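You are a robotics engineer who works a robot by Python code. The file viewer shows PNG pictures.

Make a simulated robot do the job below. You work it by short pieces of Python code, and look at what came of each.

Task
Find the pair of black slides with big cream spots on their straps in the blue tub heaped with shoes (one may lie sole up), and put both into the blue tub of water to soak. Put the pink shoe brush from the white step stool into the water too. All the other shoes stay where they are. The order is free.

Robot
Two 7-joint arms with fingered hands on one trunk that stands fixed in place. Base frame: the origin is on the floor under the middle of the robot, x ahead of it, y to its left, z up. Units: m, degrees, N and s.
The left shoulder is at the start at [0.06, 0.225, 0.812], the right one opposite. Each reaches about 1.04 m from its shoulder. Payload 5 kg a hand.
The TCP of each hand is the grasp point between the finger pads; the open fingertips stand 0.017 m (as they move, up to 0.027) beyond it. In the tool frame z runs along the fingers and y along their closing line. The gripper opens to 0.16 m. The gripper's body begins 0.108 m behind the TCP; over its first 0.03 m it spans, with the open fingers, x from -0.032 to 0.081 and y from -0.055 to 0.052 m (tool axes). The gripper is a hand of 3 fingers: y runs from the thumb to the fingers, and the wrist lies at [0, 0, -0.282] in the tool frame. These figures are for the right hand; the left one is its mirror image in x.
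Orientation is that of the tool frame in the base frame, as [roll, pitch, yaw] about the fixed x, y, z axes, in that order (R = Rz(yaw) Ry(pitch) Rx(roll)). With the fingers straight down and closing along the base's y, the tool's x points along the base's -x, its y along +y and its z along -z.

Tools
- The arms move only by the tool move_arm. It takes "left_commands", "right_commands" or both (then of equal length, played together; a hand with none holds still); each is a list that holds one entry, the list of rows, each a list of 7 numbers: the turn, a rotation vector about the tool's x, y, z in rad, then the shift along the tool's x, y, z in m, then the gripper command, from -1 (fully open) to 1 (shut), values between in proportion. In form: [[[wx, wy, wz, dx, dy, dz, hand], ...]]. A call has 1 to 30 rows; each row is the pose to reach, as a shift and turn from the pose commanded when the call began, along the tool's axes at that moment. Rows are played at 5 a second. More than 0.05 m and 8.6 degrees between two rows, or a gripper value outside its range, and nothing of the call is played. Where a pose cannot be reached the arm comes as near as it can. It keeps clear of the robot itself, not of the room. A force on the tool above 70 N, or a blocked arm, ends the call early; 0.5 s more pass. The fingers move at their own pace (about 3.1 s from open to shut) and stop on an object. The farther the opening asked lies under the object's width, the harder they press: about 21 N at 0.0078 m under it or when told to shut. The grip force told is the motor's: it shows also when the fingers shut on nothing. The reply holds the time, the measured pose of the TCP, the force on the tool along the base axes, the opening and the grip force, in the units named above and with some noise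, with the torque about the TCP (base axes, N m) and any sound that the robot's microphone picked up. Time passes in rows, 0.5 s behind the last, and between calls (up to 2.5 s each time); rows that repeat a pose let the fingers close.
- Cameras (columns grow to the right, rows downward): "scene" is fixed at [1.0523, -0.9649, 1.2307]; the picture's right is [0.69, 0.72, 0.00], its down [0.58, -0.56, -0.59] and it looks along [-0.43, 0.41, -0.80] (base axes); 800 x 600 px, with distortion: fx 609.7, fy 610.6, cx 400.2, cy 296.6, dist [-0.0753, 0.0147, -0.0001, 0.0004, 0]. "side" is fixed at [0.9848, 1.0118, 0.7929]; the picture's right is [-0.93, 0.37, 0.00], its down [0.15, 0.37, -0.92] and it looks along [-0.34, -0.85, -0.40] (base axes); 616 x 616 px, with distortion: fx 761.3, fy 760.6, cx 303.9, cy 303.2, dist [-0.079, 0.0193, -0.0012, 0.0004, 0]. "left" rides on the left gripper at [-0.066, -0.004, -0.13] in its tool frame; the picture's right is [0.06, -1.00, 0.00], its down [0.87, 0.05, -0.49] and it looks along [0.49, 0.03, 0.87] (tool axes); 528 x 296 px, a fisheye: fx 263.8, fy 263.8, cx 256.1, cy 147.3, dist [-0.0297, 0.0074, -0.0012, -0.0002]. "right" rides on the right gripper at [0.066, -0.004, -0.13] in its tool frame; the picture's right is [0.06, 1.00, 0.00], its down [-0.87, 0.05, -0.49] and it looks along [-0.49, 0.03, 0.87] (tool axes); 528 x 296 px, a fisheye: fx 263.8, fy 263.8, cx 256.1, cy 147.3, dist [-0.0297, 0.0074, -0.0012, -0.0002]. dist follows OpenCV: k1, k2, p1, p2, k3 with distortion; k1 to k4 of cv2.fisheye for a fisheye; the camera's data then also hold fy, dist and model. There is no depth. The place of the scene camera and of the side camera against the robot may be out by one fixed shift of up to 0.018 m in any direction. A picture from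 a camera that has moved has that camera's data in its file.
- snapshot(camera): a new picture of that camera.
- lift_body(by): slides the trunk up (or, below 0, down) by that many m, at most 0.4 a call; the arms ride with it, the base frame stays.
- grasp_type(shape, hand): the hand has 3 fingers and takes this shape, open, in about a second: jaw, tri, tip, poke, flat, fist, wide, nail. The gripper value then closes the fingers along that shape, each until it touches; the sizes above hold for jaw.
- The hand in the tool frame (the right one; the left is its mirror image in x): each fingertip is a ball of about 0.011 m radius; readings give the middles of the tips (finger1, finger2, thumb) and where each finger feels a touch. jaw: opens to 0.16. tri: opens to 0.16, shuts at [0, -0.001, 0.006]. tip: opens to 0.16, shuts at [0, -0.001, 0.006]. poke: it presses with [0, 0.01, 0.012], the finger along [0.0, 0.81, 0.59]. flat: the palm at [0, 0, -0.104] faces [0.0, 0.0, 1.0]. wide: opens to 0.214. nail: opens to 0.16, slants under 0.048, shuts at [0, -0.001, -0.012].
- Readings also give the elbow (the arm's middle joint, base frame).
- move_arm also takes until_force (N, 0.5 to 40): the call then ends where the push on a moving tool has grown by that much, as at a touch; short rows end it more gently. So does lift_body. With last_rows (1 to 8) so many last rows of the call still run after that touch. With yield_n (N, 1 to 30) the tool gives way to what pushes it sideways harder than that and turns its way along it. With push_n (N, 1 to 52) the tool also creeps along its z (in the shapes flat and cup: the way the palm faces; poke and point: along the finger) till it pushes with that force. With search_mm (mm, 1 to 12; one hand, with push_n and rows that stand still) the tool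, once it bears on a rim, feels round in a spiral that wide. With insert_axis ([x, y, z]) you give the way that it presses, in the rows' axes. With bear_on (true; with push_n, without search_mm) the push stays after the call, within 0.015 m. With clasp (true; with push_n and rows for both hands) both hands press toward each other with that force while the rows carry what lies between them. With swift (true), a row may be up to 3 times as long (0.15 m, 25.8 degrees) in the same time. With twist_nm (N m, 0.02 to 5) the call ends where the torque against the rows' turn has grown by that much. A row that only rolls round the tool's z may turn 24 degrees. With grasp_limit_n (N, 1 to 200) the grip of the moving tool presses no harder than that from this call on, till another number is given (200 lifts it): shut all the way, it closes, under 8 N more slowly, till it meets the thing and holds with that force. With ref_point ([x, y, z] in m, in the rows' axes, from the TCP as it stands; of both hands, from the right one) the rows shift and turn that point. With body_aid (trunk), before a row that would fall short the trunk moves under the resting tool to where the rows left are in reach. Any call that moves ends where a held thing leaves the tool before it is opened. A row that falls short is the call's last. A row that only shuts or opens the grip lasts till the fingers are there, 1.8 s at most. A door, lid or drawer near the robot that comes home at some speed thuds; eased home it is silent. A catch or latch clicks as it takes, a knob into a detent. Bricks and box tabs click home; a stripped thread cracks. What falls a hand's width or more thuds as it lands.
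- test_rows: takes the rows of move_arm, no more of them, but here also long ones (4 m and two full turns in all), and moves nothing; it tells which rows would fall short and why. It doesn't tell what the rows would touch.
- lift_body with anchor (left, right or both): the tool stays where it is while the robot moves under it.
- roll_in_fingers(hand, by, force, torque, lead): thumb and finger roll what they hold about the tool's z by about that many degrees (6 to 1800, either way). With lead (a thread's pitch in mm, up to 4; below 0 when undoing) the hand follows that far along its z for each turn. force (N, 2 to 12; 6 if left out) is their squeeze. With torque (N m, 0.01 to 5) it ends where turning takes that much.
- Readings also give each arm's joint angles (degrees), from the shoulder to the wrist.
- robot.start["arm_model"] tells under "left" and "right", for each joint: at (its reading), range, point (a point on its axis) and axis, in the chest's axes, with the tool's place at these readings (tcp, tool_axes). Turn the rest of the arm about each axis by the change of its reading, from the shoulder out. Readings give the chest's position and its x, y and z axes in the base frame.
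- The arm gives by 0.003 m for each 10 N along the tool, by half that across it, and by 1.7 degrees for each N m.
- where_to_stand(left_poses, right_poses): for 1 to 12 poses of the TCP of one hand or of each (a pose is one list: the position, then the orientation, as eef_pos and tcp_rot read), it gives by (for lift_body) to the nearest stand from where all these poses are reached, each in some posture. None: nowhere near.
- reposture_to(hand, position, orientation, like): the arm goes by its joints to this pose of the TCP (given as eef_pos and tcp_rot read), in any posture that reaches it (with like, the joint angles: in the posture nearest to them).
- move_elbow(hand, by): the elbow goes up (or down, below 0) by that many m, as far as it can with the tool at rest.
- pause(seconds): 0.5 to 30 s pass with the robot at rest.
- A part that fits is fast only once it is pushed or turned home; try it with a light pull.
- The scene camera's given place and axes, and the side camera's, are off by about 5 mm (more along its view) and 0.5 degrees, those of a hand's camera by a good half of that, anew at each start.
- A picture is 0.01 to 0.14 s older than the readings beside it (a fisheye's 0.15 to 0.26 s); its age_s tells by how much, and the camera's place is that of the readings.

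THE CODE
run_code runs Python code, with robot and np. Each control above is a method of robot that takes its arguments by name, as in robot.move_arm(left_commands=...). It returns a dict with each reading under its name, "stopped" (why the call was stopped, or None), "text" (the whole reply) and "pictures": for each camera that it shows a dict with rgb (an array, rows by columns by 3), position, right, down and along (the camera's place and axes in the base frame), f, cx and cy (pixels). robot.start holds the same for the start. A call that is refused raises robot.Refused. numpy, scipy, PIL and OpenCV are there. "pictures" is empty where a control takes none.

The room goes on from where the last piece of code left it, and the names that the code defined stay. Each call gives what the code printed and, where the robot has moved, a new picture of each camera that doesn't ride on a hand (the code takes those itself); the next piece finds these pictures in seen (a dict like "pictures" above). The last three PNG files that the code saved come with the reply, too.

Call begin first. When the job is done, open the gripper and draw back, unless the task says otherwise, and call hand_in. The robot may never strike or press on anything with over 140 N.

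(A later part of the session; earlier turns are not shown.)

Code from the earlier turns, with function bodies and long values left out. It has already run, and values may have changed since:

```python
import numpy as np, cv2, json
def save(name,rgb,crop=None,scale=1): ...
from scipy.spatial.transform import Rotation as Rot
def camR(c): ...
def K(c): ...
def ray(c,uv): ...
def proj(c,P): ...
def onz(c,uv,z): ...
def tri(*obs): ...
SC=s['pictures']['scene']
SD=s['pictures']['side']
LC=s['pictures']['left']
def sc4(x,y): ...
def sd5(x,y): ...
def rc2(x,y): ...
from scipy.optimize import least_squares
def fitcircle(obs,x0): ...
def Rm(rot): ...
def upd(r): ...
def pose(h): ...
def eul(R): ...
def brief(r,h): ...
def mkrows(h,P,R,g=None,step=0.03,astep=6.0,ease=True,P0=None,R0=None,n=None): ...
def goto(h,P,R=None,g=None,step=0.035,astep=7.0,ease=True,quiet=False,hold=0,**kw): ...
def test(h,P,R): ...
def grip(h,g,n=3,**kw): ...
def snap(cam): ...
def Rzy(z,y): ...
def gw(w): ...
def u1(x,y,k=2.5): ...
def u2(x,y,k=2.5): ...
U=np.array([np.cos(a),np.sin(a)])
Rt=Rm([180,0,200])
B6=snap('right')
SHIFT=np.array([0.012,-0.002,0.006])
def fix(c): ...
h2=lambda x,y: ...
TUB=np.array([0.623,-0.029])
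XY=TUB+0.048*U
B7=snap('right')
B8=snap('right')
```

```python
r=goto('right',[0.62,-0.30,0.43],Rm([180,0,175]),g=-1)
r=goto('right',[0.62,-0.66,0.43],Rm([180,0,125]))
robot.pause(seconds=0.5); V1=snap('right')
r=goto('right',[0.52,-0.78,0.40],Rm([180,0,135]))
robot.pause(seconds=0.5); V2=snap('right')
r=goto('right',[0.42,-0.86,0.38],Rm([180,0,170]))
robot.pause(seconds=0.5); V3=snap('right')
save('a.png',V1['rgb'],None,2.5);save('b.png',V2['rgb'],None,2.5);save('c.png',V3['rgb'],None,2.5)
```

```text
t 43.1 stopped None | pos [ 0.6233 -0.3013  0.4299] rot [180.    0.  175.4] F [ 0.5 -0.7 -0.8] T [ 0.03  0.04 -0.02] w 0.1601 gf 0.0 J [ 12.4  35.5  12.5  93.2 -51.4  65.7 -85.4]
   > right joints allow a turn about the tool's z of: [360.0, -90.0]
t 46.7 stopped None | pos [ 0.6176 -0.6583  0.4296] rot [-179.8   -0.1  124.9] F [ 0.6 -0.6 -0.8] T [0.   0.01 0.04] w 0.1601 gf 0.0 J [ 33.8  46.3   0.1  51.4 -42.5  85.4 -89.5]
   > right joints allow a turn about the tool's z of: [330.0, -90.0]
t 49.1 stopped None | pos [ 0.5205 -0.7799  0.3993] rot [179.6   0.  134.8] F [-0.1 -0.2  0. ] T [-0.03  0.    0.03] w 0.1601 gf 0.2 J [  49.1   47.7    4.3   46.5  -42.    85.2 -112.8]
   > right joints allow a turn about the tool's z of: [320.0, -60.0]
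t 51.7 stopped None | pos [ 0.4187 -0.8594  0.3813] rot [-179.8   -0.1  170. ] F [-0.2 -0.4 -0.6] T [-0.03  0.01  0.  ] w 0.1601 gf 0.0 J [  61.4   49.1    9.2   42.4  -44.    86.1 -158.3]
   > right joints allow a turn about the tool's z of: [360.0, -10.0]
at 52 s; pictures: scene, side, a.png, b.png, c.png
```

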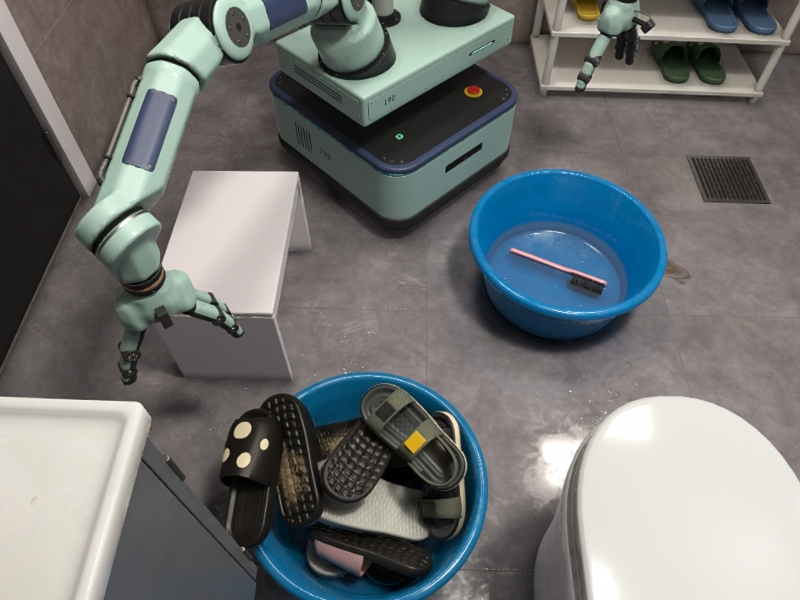

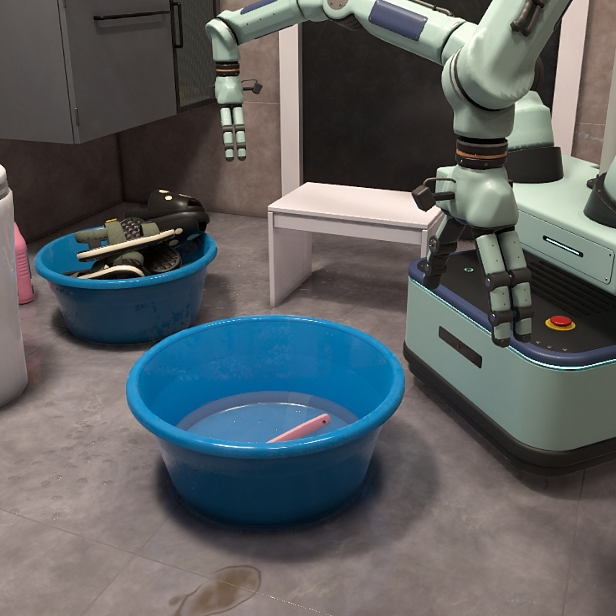

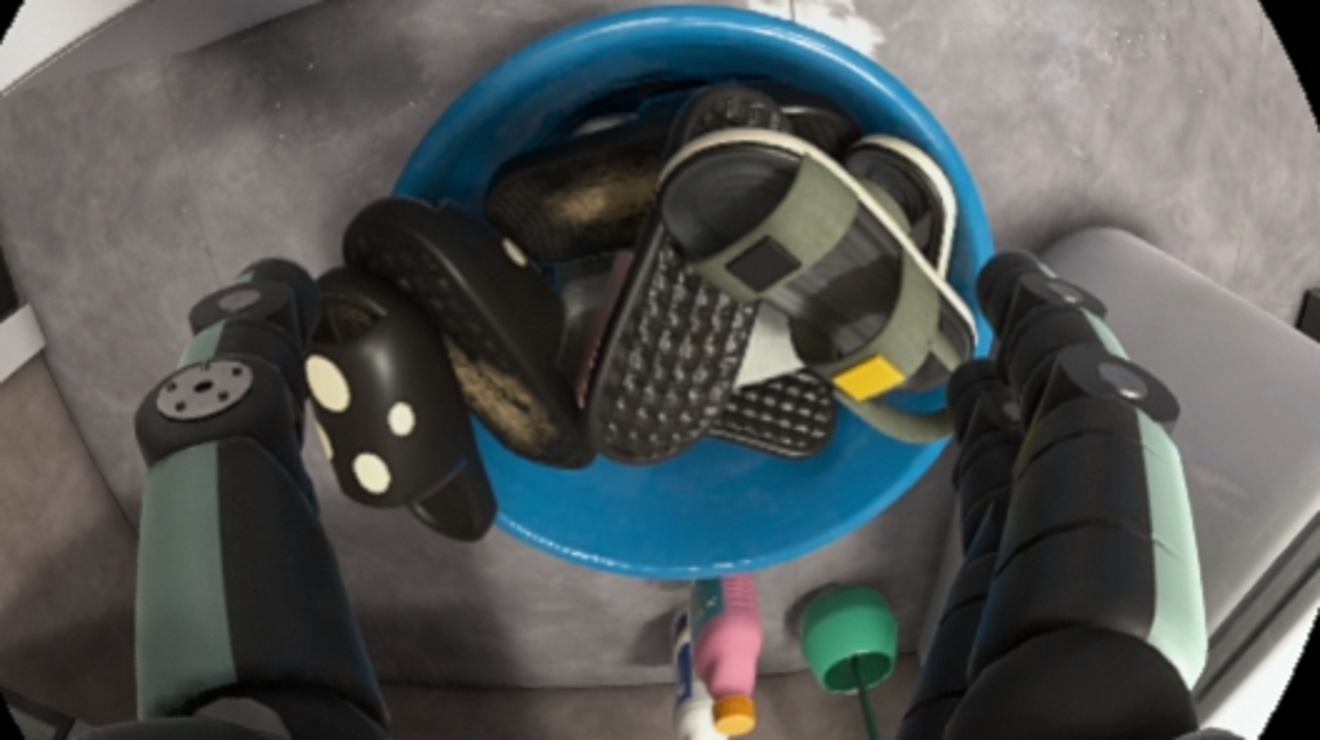

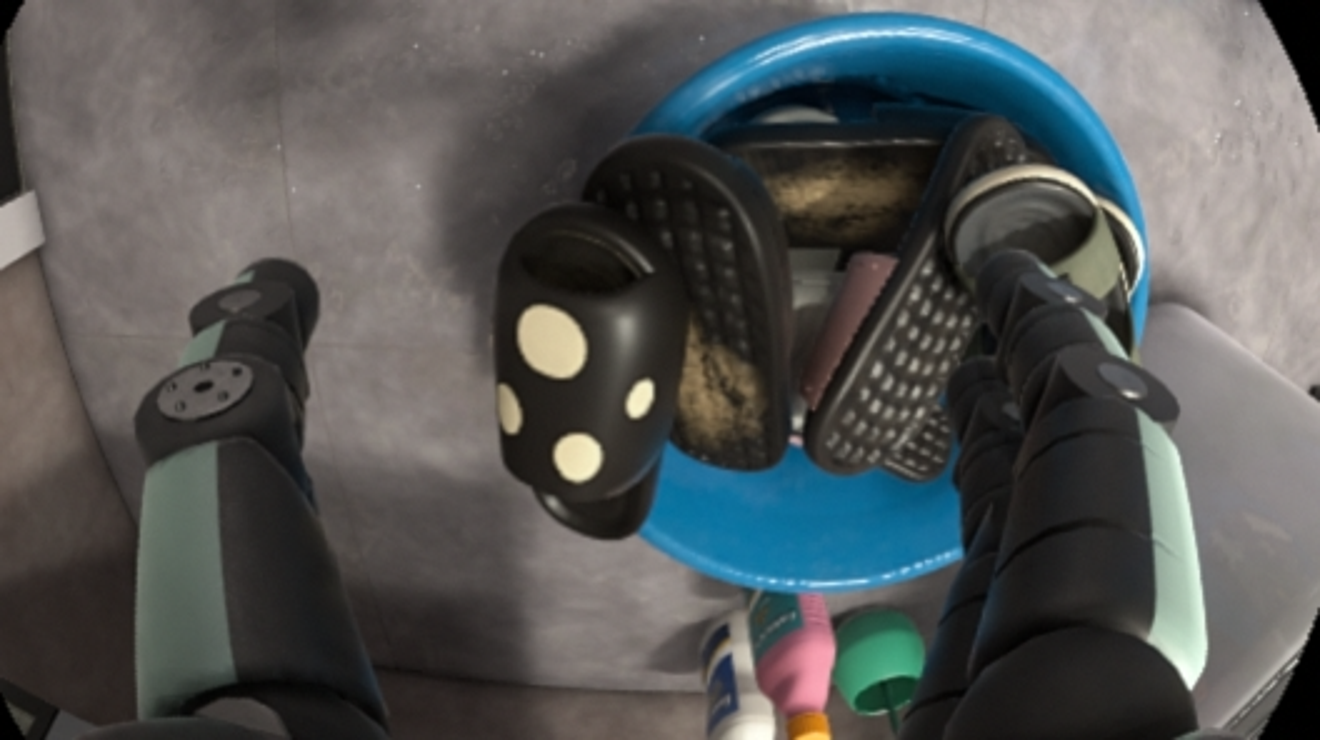

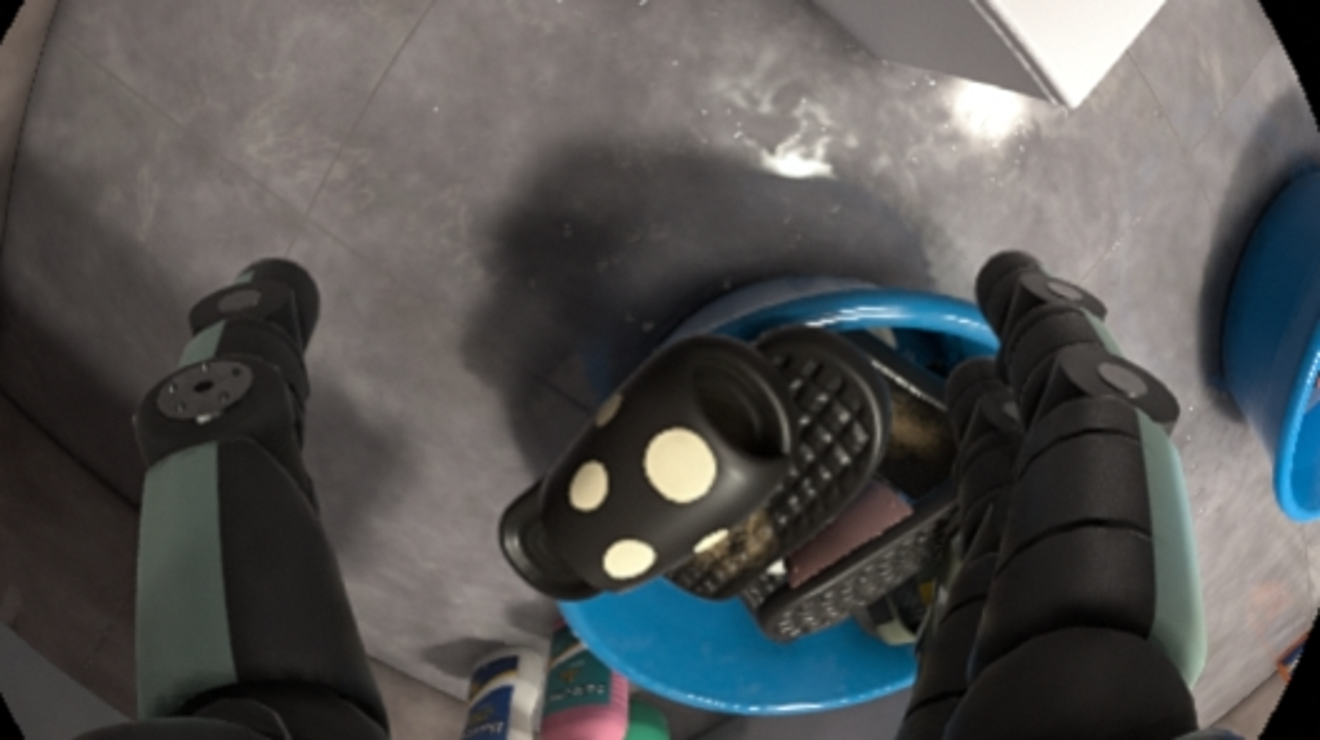

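```python
FS=fix(SC);FD=fix(SD)
print('big',tri((V1,u1(327,383)),(V2,u1(552,342)),(V3,u1(680,465))),tri((V1,u1(327,383)),(V2,u1(552,342)),(V3,u1(680,465)),(FS,(200+170/4-.4,350+320/4-.4))))
print('top',tri((V1,u1(371,472)),(V2,u1(577,457)),(V3,u1(628,559))),tri((V1,u1(371,472)),(V2,u1(577,457)),(V3,u1(628,559)),(FS,(200+174/4-.4,350+440/4-.4))))
print('right',tri((V1,u1(401,418)),(V2,u1(640,398)),(V3,u1(712,540))))
print('left',tri((V2,u1(507,408)),(V3,u1(589,485))))
def Rtilt(az,tilt,roll=0):
    # fingers down, leaning outward toward azimuth az by tilt; tool x toward the robot
    return Rot.from_euler('z',az,degrees=True).as_matrix()@Rot.from_euler('y',-tilt,degrees=True).as_matrix()@Rm([180,0,180])@Rot.from_euler('z',roll,degrees=True).as_matrix()
print(Rtilt(-45,30))
test('right',[0.47,-0.77,0.33],Rtilt(-45,30))
```

```text
big (array([ 0.545, -0.856,  0.265]), [0.0011, 0.0009, 0.0006]) (array([ 0.5453, -0.8581,  0.2631]), [0.0017, 0.0018, 0.0018, 0.0035])
top (array([ 0.5941, -0.8867,  0.2757]), [0.0011, 0.0006, 0.0008]) (array([ 0.595 , -0.8891,  0.2735]), [0.0018, 0.0014, 0.002, 0.0032])
right (array([ 0.592 , -0.8437,  0.2696]), [0.0011, 0.0007, 0.0004])
left (array([ 0.559 , -0.9029,  0.257 ]), [0.0, 0.0])
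[[-0.6124  0.7071  0.3536]
 [ 0.6124  0.7071 -0.3536]
 [-0.5     0.     -0.866 ]]
every row is in reach
right fingertips at the last pose, as now bent (base frame): [[0.527, -0.701, 0.317], [0.546, -0.719, 0.332], [0.407, -0.838, 0.326]]
at 52 s; pictures: scene, side
```

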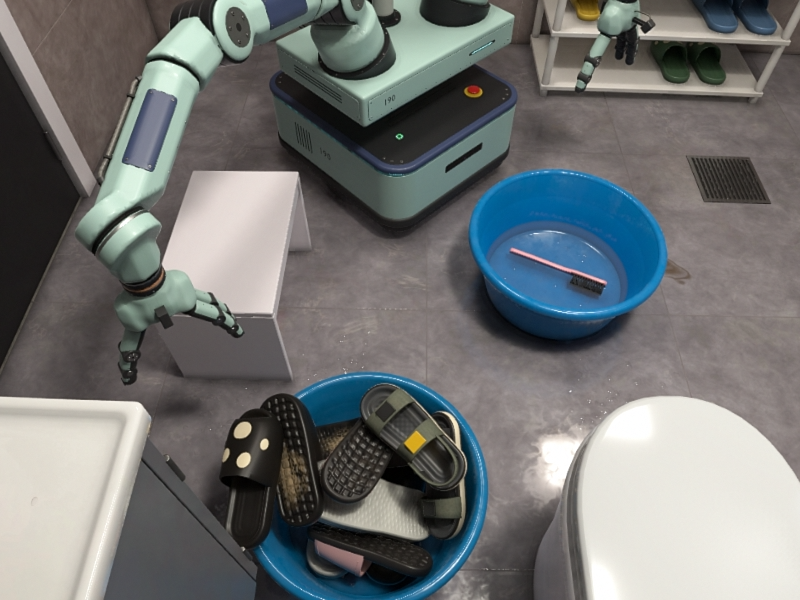

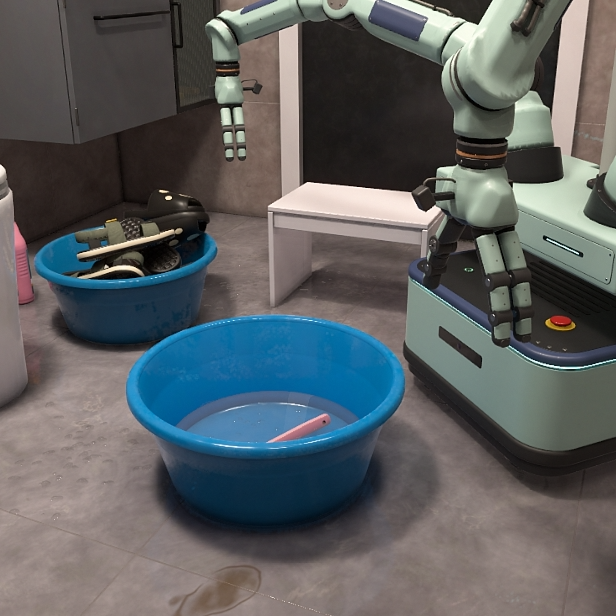

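```python
r=goto('right',[0.49,-0.79,0.33],Rtilt(-42,45))
robot.pause(seconds=0.5); V4=snap('right')
r=goto('right',[0.56,-0.68,0.30],Rtilt(-65,35))
robot.pause(seconds=0.5); V5=snap('right')
def gam(rgb,g=0.65): return (255*(np.asarray(rgb)/255.)**g).astype(np.uint8)
save('a.png',gam(V4['rgb']),(120,0,420,200),4.5);save('b.png',gam(V5['rgb']),(120,0,420,200),4.5)
```

```text
t 55.0 stopped None | pos [ 0.4902 -0.7926  0.3298] rot [179.9  45.1 137.8] F [ 0.  -0.5 -0.4] T [-0.01 -0.03 -0.01] w 0.1601 gf 0.1 J [ 58.8  34.2   2.1 104.6  -5.2 -21.8 -94.7]
   > right joints allow a turn about the tool's z of: [360.0, -240.0]
t 57.3 stopped None | pos [ 0.5599 -0.6805  0.2982] rot [-179.9   35.3  115.2] F [ 0.7 -0.2  0.3] T [ 0.01 -0.02  0.  ] w 0.1601 gf 0.2 J [   9.7   46.2  -37.7  102.2   68.5  -11.1 -121.3]
   > right joints allow a turn about the tool's z of: [310.0, -260.0]
at 58 s; pictures: scene, side, a.png, b.png
```

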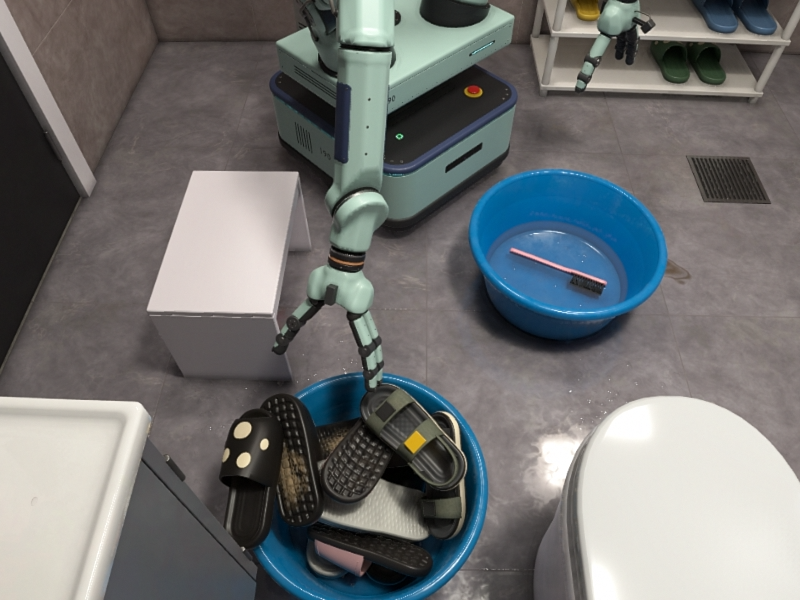

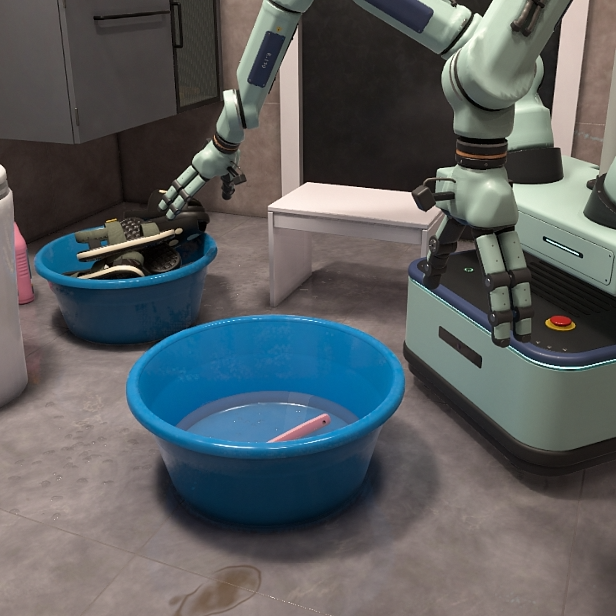

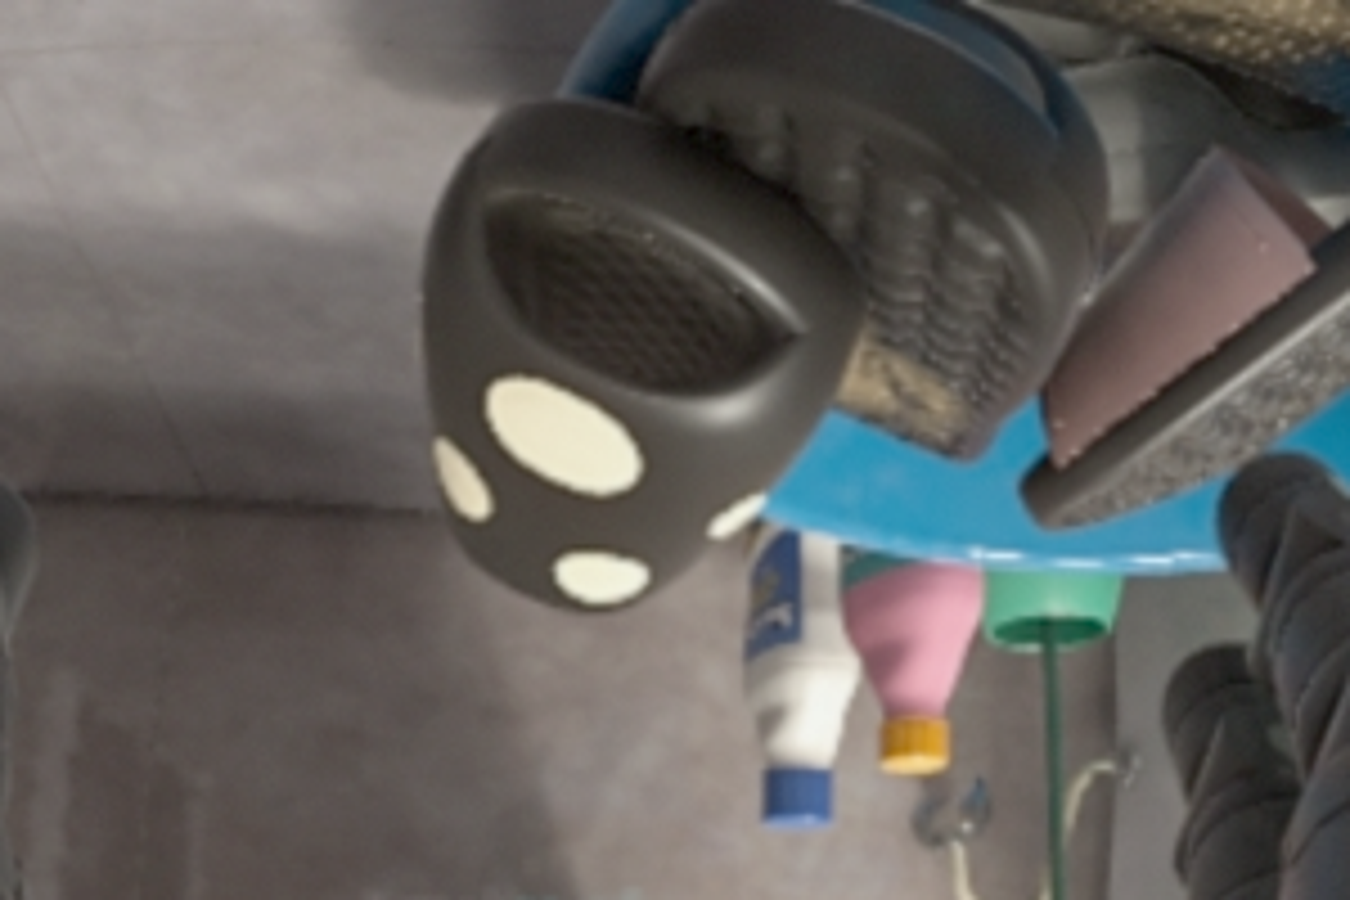

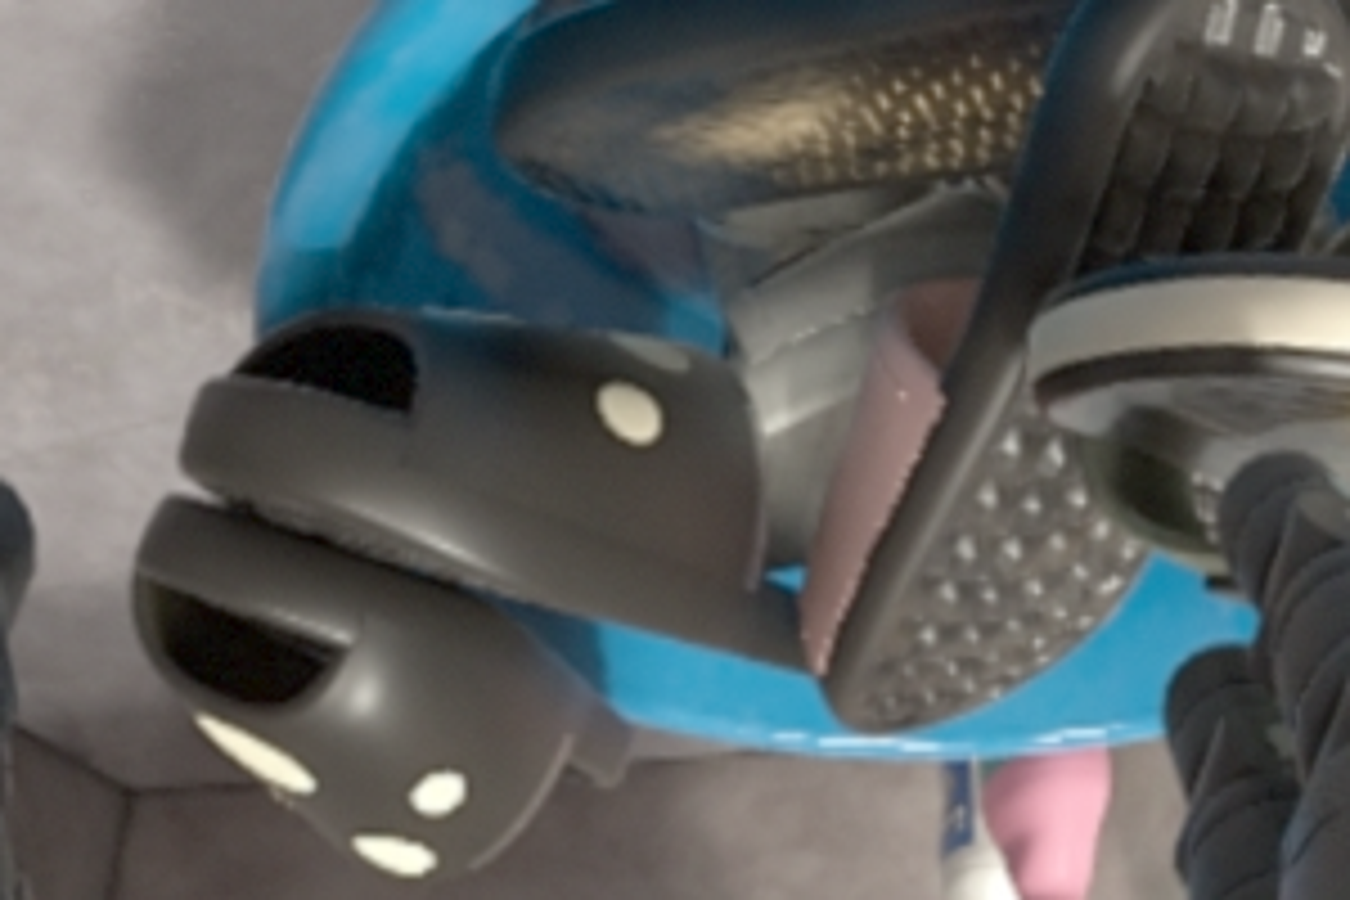

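```python
r=goto('right',[0.52,-0.70,0.37],Rtilt(-55,30))
def c45(x,y): return (120+(x+.5)/4.5-.5,(y+.5)/4.5-.5)
def s4(x,y): return (200+(x+.5)/4-.5,350+(y+.5)/4-.5)
def d4(x,y): return (10+(x+.5)/4-.5,160+(y+.5)/4-.5)
print('big',tri((V1,u1(327,383)),(V2,u1(552,342)),(V3,u1(680,465)),(V4,c45(563,436)),(V5,c45(257,755))))
print('top',tri((V1,u1(371,472)),(V2,u1(577,457)),(V3,u1(628,559)),(V4,c45(601,578)),(V5,c45(395,856))))
print('toeR',tri((V2,u1(652,270)),(V3,u1(785,452)),(V4,c45(803,332)),(V5,c45(350,645))))
print('toeL',tri((V2,u1(520,262)),(V3,u1(690,368)),(V4,c45(487,200))))
print('s2 spot',tri((V1,u1(513,252)),(V5,c45(630,412)),(FD,d4(675,284))))
save('a.png',gam(V2['rgb']),(170,30,350,230),6)
save('b.png',gam(V3['rgb']),(180,110,380,270),6)
save('c.png',gam(SC['rgb']),(205,380,345,560),6)
print(np.abs(seen['scene']['rgb'][400:600,200:500].astype(int)-SC['rgb'][400:600,200:500]).mean())
```

```text
t 59.0 stopped None | pos [ 0.5211 -0.7006  0.3725] rot [179.9  29.6 124.8] F [ 0.  -0.5 -0.1] T [ 0.01 -0.02 -0.02] w 0.1601 gf 0.1 J [   4.3   37.8  -52.1  104.7   55.7   10.5 -133.3]
   > right joints allow a turn about the tool's z of: [330.0, -150.0]
big (array([ 0.5453, -0.8562,  0.265 ]), [0.0013, 0.0008, 0.0005, 0.0006, 0.0011])
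top (array([ 0.5946, -0.8869,  0.2755]), [0.0015, 0.0003, 0.0006, 0.0004, 0.0014])
toeR (array([ 0.5542, -0.8035,  0.2527]), [0.0013, 0.0009, 0.0006, 0.0011])
toeL (array([ 0.5131, -0.85  ,  0.2281]), [0.0031, 0.0028, 0.0027])
s2 spot (array([ 0.5952, -0.7483,  0.2086]), [0.0026, 0.0003, 0.0023])
1.4684555555555556
at 59 s; pictures: scene, side, a.png, b.png, c.png
```

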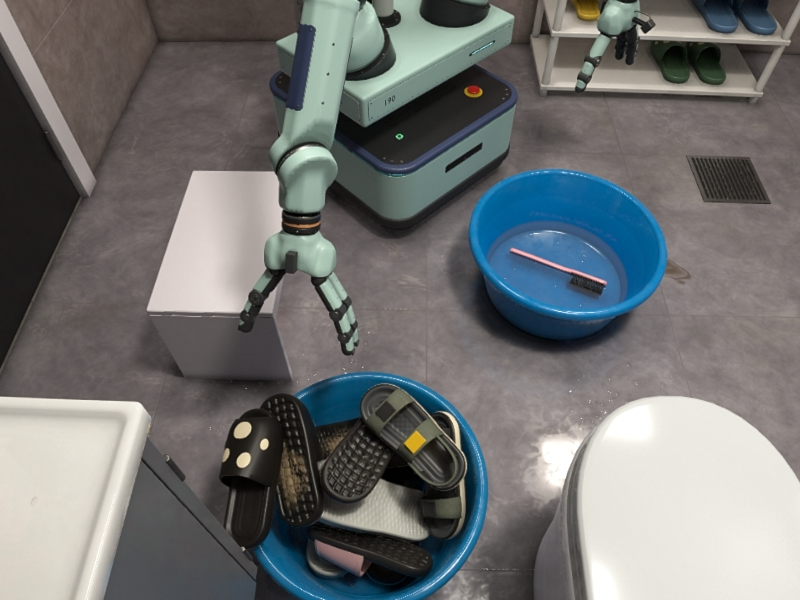

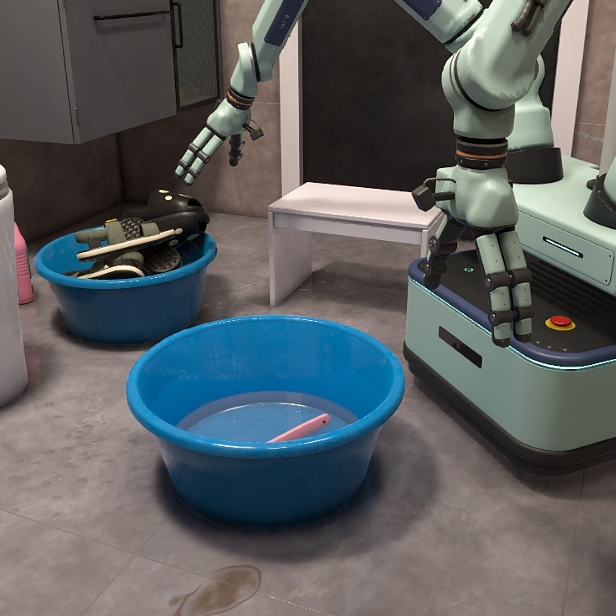

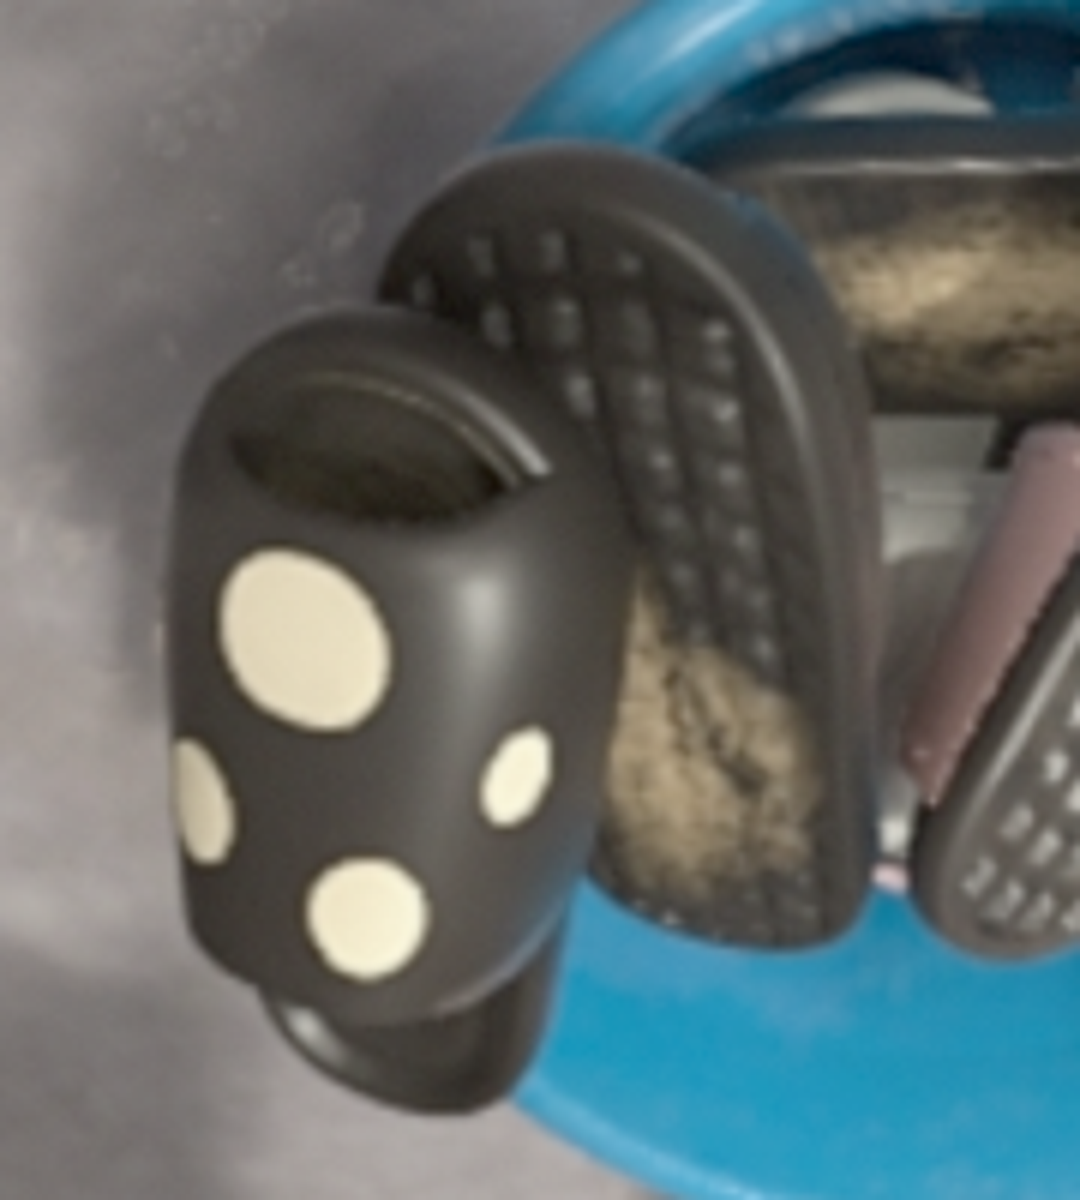

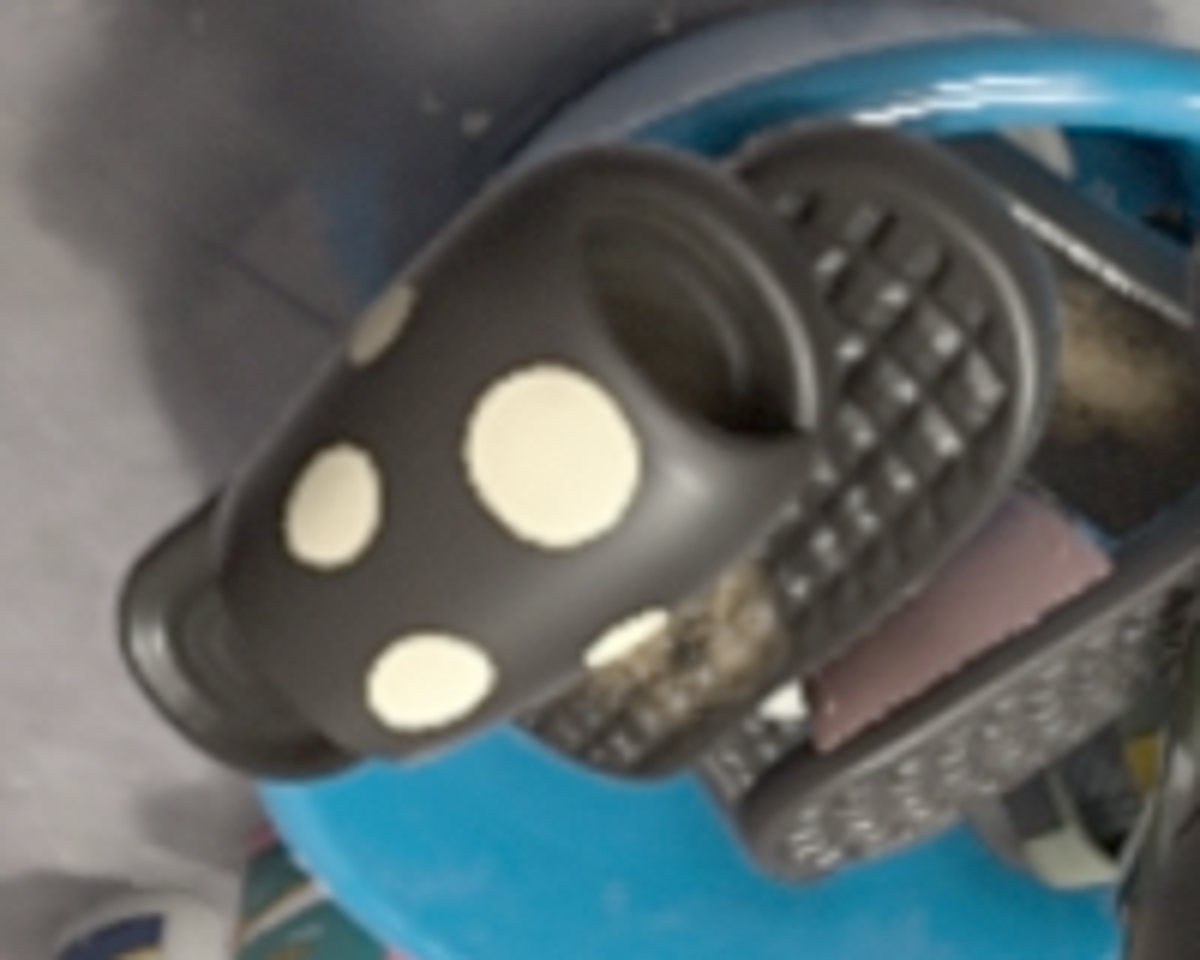

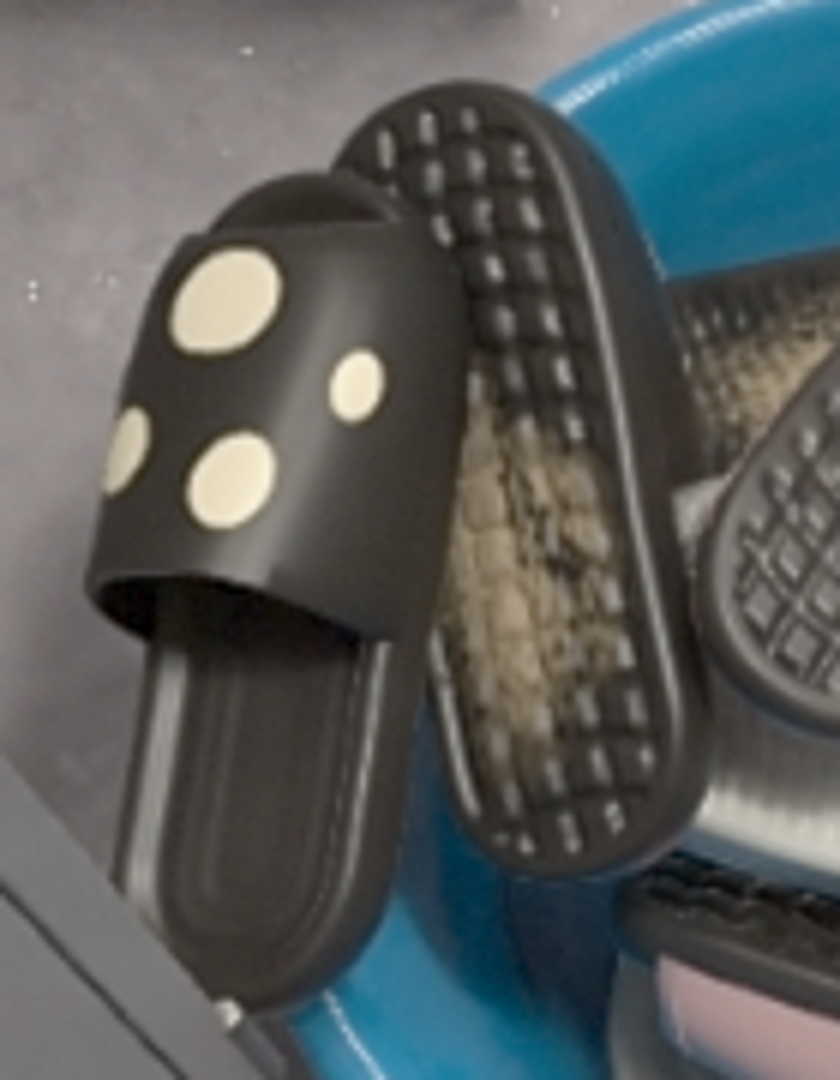

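```python
def crop_uv(x0,y0,k): return lambda x,y:(x0+(x+.5)/k-.5,y0+(y+.5)/k-.5)
a6=crop_uv(170,30,6);b6=crop_uv(180,110,6);c6=crop_uv(205,380,6)
# local correction of the fixed cameras from the spots
SP=np.array([[0.5453,-0.8562,0.265],[0.5946,-0.8869,0.2755],[0.592,-0.8437,0.2696]])
def localfix(c,P,uvs):
    c=dict(c);dd=[]
    for p,uv in zip(P,uvs):
        o,d=ray(c,uv); v=p-o; dd.append(v-d*(v@d))
    print(np.array(dd)); c['position']=c['position']+np.mean(dd,0); return c
FS2=localfix(FS,SP,[c6(227,299),c6(232,480),c6(357,386)])
FD2=localfix(FD,SP[1:],[d4(614,126),d4(634,151)])
def halfw(a,L,W,Wh):
    at=0.075; ah=0.05
    a=np.asarray(a,float)
    base=np.interp(a,[0,at,L*0.62,L],[W/2,W/2,Wh/2+0.002,Wh/2])
    f=np.ones_like(a)
    m=a<at; f[m]=(1-np.clip((at-a[m])/at,0,1)**2.3)**(1/2.3)
    m=a>L-ah; f[m]=(1-np.clip((a[m]-(L-ah))/ah,0,1)**2.3)**(1/2.3)
    return base*f
def model(sh):
    L,W,Wh,T,a0,a1,h0,h1=sh
    a=L*(1-np.cos(np.linspace(0,np.pi,30)))/2; w=halfw(a,L,W,Wh)
    out=np.r_[np.c_[a,w],np.c_[a,-w][::-1]]
    sole=np.r_[np.c_[out,np.zeros(len(out))],np.c_[out,np.full(len(out),T)]]
    st=[];th=np.linspace(0,np.pi,15)
    for t in np.linspace(0,1,5):
        aa=a0+(a1-a0)*t; ww=halfw(np.array([aa]),L,W,Wh)[0]; hh=h0+(h1-h0)*t
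        st.append(np.c_[np.full(15,aa),ww*np.sign(np.cos(th))*np.abs(np.cos(th))**0.8,T+(hh-T)*np.abs(np.sin(th))**0.8])
    return sole,np.vstack(st)
def frame(x): return np.array(x[:3]),Rot.from_euler('xyz',x[3:6],degrees=True).as_matrix()
def silres(x,sh,obs):
    o,R=frame(x); sole,st=model(sh); res=[]
    for c,pts in obs:
        H=[cv2.convexHull(proj(c,o+m@R.T).astype(np.float32)*10) for m in (sole,st)]
        mm=np.linalg.norm(o+R@[0.1,0,0.03]-c['position'])/c['f']*1000
        for p in pts:
            res.append(max(cv2.pointPolygonTest(h,(p[0]*10,p[1]*10),True) for h in H)/10*mm)
    return np.array(res)
obs1=[(V2,[a6(*p) for p in [(350,305),(270,325),(200,390),(168,560),(172,740),(188,930),(290,1040),(370,1098),(450,1115),(530,1070),(562,930),(610,750),(637,540),(540,385),(450,325)]]),
(V3,[b6(*p) for p in [(600,145),(490,190),(380,300),(240,470),(150,550),(120,630),(170,730),(290,780),(420,760),(550,690),(700,585),(800,490),(820,370),(760,210)]]),
(V4,[c45(*p) for p in [(560,97),(470,145),(422,280),(435,470),(490,575),(590,612),(690,570),(790,460),(865,290),(780,190),(680,130)]]),
(V5,[c45(*p) for p in [(175,497),(135,580),(170,690),(280,800),(410,878),(480,865),(615,785),(630,730),(300,535),(450,590)]]),
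(FS2,[c6(*p) for p in [(320,172),(240,195),(165,260),(120,390),(85,590),(143,650),(115,870),(290,1000),(370,930),(410,730),(445,560),(470,330),(430,230)]]),
(FD2,[d4(*p) for p in [(585,118),(556,160),(457,208),(456,228),(660,130),(740,150),(775,185)]])]
x0=[0.525,-0.812,0.218,22,7,-45];sh0=np.array([0.28,0.10,0.085,0.025,0.025,0.15,0.05,0.08])
def f(v): return np.r_[silres(v[:6],v[6:],obs1),(v[6:]-sh0)*100]
o=least_squares(f,np.r_[x0,sh0],x_scale=[.01]*3+[5]*3+[.01]*8,diff_step=None,jac=lambda v:np.array([(f(v+e)-f(v-e))/(2*e.sum()) for e in np.diag([.001]*3+[.3]*3+[.001]*8)]).T)
print(o.x,np.sqrt((o.fun**2).mean()));X1=o.x[:6];SH=o.x[6:]
def overlay(c,x,sh,crop,k,extra=None,g=0.65):
    im=cv2.resize(gam(c['rgb'],g)[crop[1]:crop[3],crop[0]:crop[2]],None,fx=k,fy=k,interpolation=cv2.INTER_CUBIC)
    T=lambda P:((proj(c,P)-crop[:2]+.5)*k-.5).astype(np.int32)
    if x is not None:
        o,R=frame(x);sole,st=model(sh);n=len(sole)//2
        cv2.polylines(im,[T(o+sole[:n]@R.T)],True,(255,0,0),1);cv2.polylines(im,[T(o+sole[n:]@R.T)],True,(255,255,0),1)
        for i in range(5): cv2.polylines(im,[T(o+st[i*15:i*15+15]@R.T)],False,(0,255,0),1)
    if extra is not None:
        for p in T(extra): cv2.circle(im,tuple(map(int,p)),4,(255,0,255),-1)
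    return im
def mosaic(ims,n=2):
    h=max(i.shape[0] for i in ims);w=max(i.shape[1] for i in ims)
    ims=[np.pad(i,((0,h-i.shape[0]),(0,w-i.shape[1]),(0,0))) for i in ims]
    while len(ims)%n: ims.append(np.zeros_like(ims[0]))
    return np.vstack([np.hstack(ims[i:i+n]) for i in range(0,len(ims),n)])
save('a.png',mosaic([overlay(V2,X1,SH,(170,30,350,230),3),overlay(V3,X1,SH,(180,80,360,270),3),overlay(V4,X1,SH,(190,0,370,180),3),overlay(V5,X1,SH,(140,40,320,220),3),overlay(FS2,X1,SH,(205,380,345,560),3.3),overlay(FD2,X1,SH,(110,170,220,260),5)],3))
```

```text
[[-0.0002  0.0049  0.0006]
 [-0.0008  0.0053  0.0008]
 [-0.0017  0.0064  0.0015]]
[[-0.0062  0.0008  0.0016]
 [-0.0057  0.0007  0.0014]]
[  0.5177  -0.8051   0.2267  18.7543   9.7254 -43.7719   0.2331   0.0974
   0.0772   0.019    0.0294   0.1318   0.0464   0.0728] 1.8366808526381282
at 59 s; pictures: a.png
```

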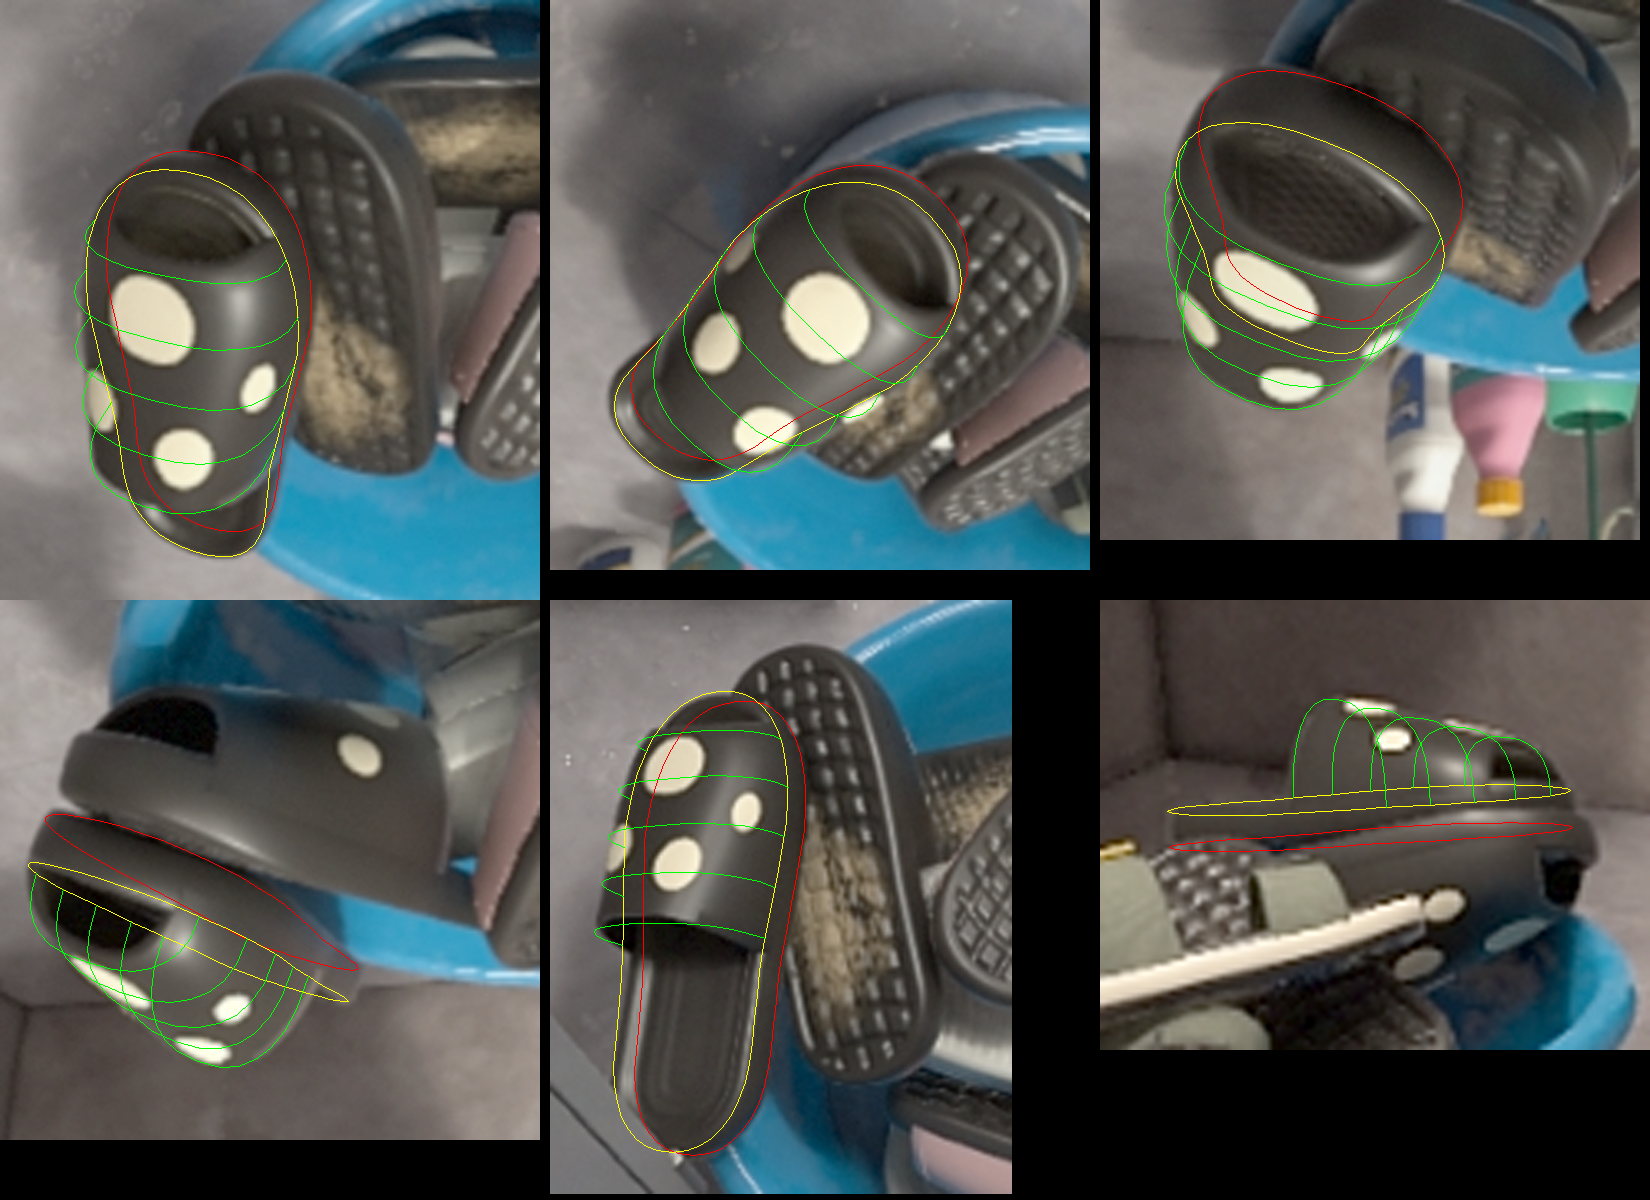

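```python
obs2=[(V2,[a6(*p) for p in [(380,290),(440,185),(560,142),(700,175),(810,250),(870,400),(885,600),(870,880),(790,948),(680,935),(600,885)]]),
(V3,[b6(*p) for p in [(740,150),(850,122),(980,180),(1055,320),(1030,470),(930,580),(780,700),(640,778),(530,740)]]),
(V4,[c45(*p) for p in [(640,90),(690,10),(1020,50),(1105,180),(1090,300),(1020,400),(965,460),(840,415)]]),
(V5,[c45(*p) for p in [(182,450),(205,385),(260,335),(340,308),(520,320),(720,360),(765,500),(790,660),(640,625),(300,520)]]),
(FS2,[c6(*p) for p in [(335,160),(400,100),(470,78),(560,125),(640,240),(690,420),(712,740),(680,840),(570,878),(480,840),(432,700)]]),
(FD2,[d4(*p) for p in [(798,235),(780,283),(730,325),(670,345)]])]
def jac(f,st): return lambda v:np.array([(f(v+e)-f(v-e))/(2*e.sum()) for e in np.diag(st)]).T
f2=lambda v:silres(v,SH,obs2)
o=least_squares(f2,[0.53,-0.77,0.235,200,12,-33],x_scale=[.01]*3+[5]*3,jac=jac(f2,[.001]*3+[.3]*3))
print(o.x,np.sqrt((o.fun**2).mean()));X2=o.x
save('a.png',mosaic([overlay(V2,X2,SH,(170,30,350,230),3),overlay(V3,X2,SH,(200,80,380,270),3),overlay(V4,X2,SH,(210,0,390,180),3),overlay(V5,X2,SH,(140,40,320,220),3),overlay(FS2,X2,SH,(205,380,345,560),3.3),overlay(FD2,X2,SH,(110,170,220,260),5)],3))
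o1,R1=frame(X1);o2,R2=frame(X2)
sole,st=model(SH)
print('slide2 sole outline in slide1 frame');print(((o2+sole[:60:3]@R2.T)-o1)@R1)
```

```text
[  0.5115  -0.7718   0.2383 207.3853  12.788  -25.8418] 2.4044734282036266
slide2 sole outline in slide1 frame
[[-0.0291  0.0209  0.    ]
 [-0.0175  0.0004 -0.0034]
 [ 0.0032 -0.0099 -0.0078]
 [ 0.0314 -0.011  -0.013 ]
 [ 0.064  -0.0022 -0.0183]
 [ 0.0986  0.0119 -0.0237]
 [ 0.133   0.0244 -0.029 ]
 [ 0.1635  0.034  -0.0339]
 [ 0.1848  0.048  -0.0369]
 [ 0.1941  0.067  -0.0373]
 [ 0.1928  0.0826 -0.036 ]
 [ 0.1816  0.1016 -0.0327]
 [ 0.1615  0.1099 -0.0285]
 [ 0.1342  0.1073 -0.0238]
 [ 0.1014  0.0989 -0.0184]
 [ 0.0647  0.093  -0.0122]
 [ 0.0286  0.0872 -0.006 ]
 [-0.0012  0.0752 -0.0014]
 [-0.0217  0.0581  0.0012]
 [-0.0306  0.0374  0.0014]]
at 59 s; pictures: a.png
```

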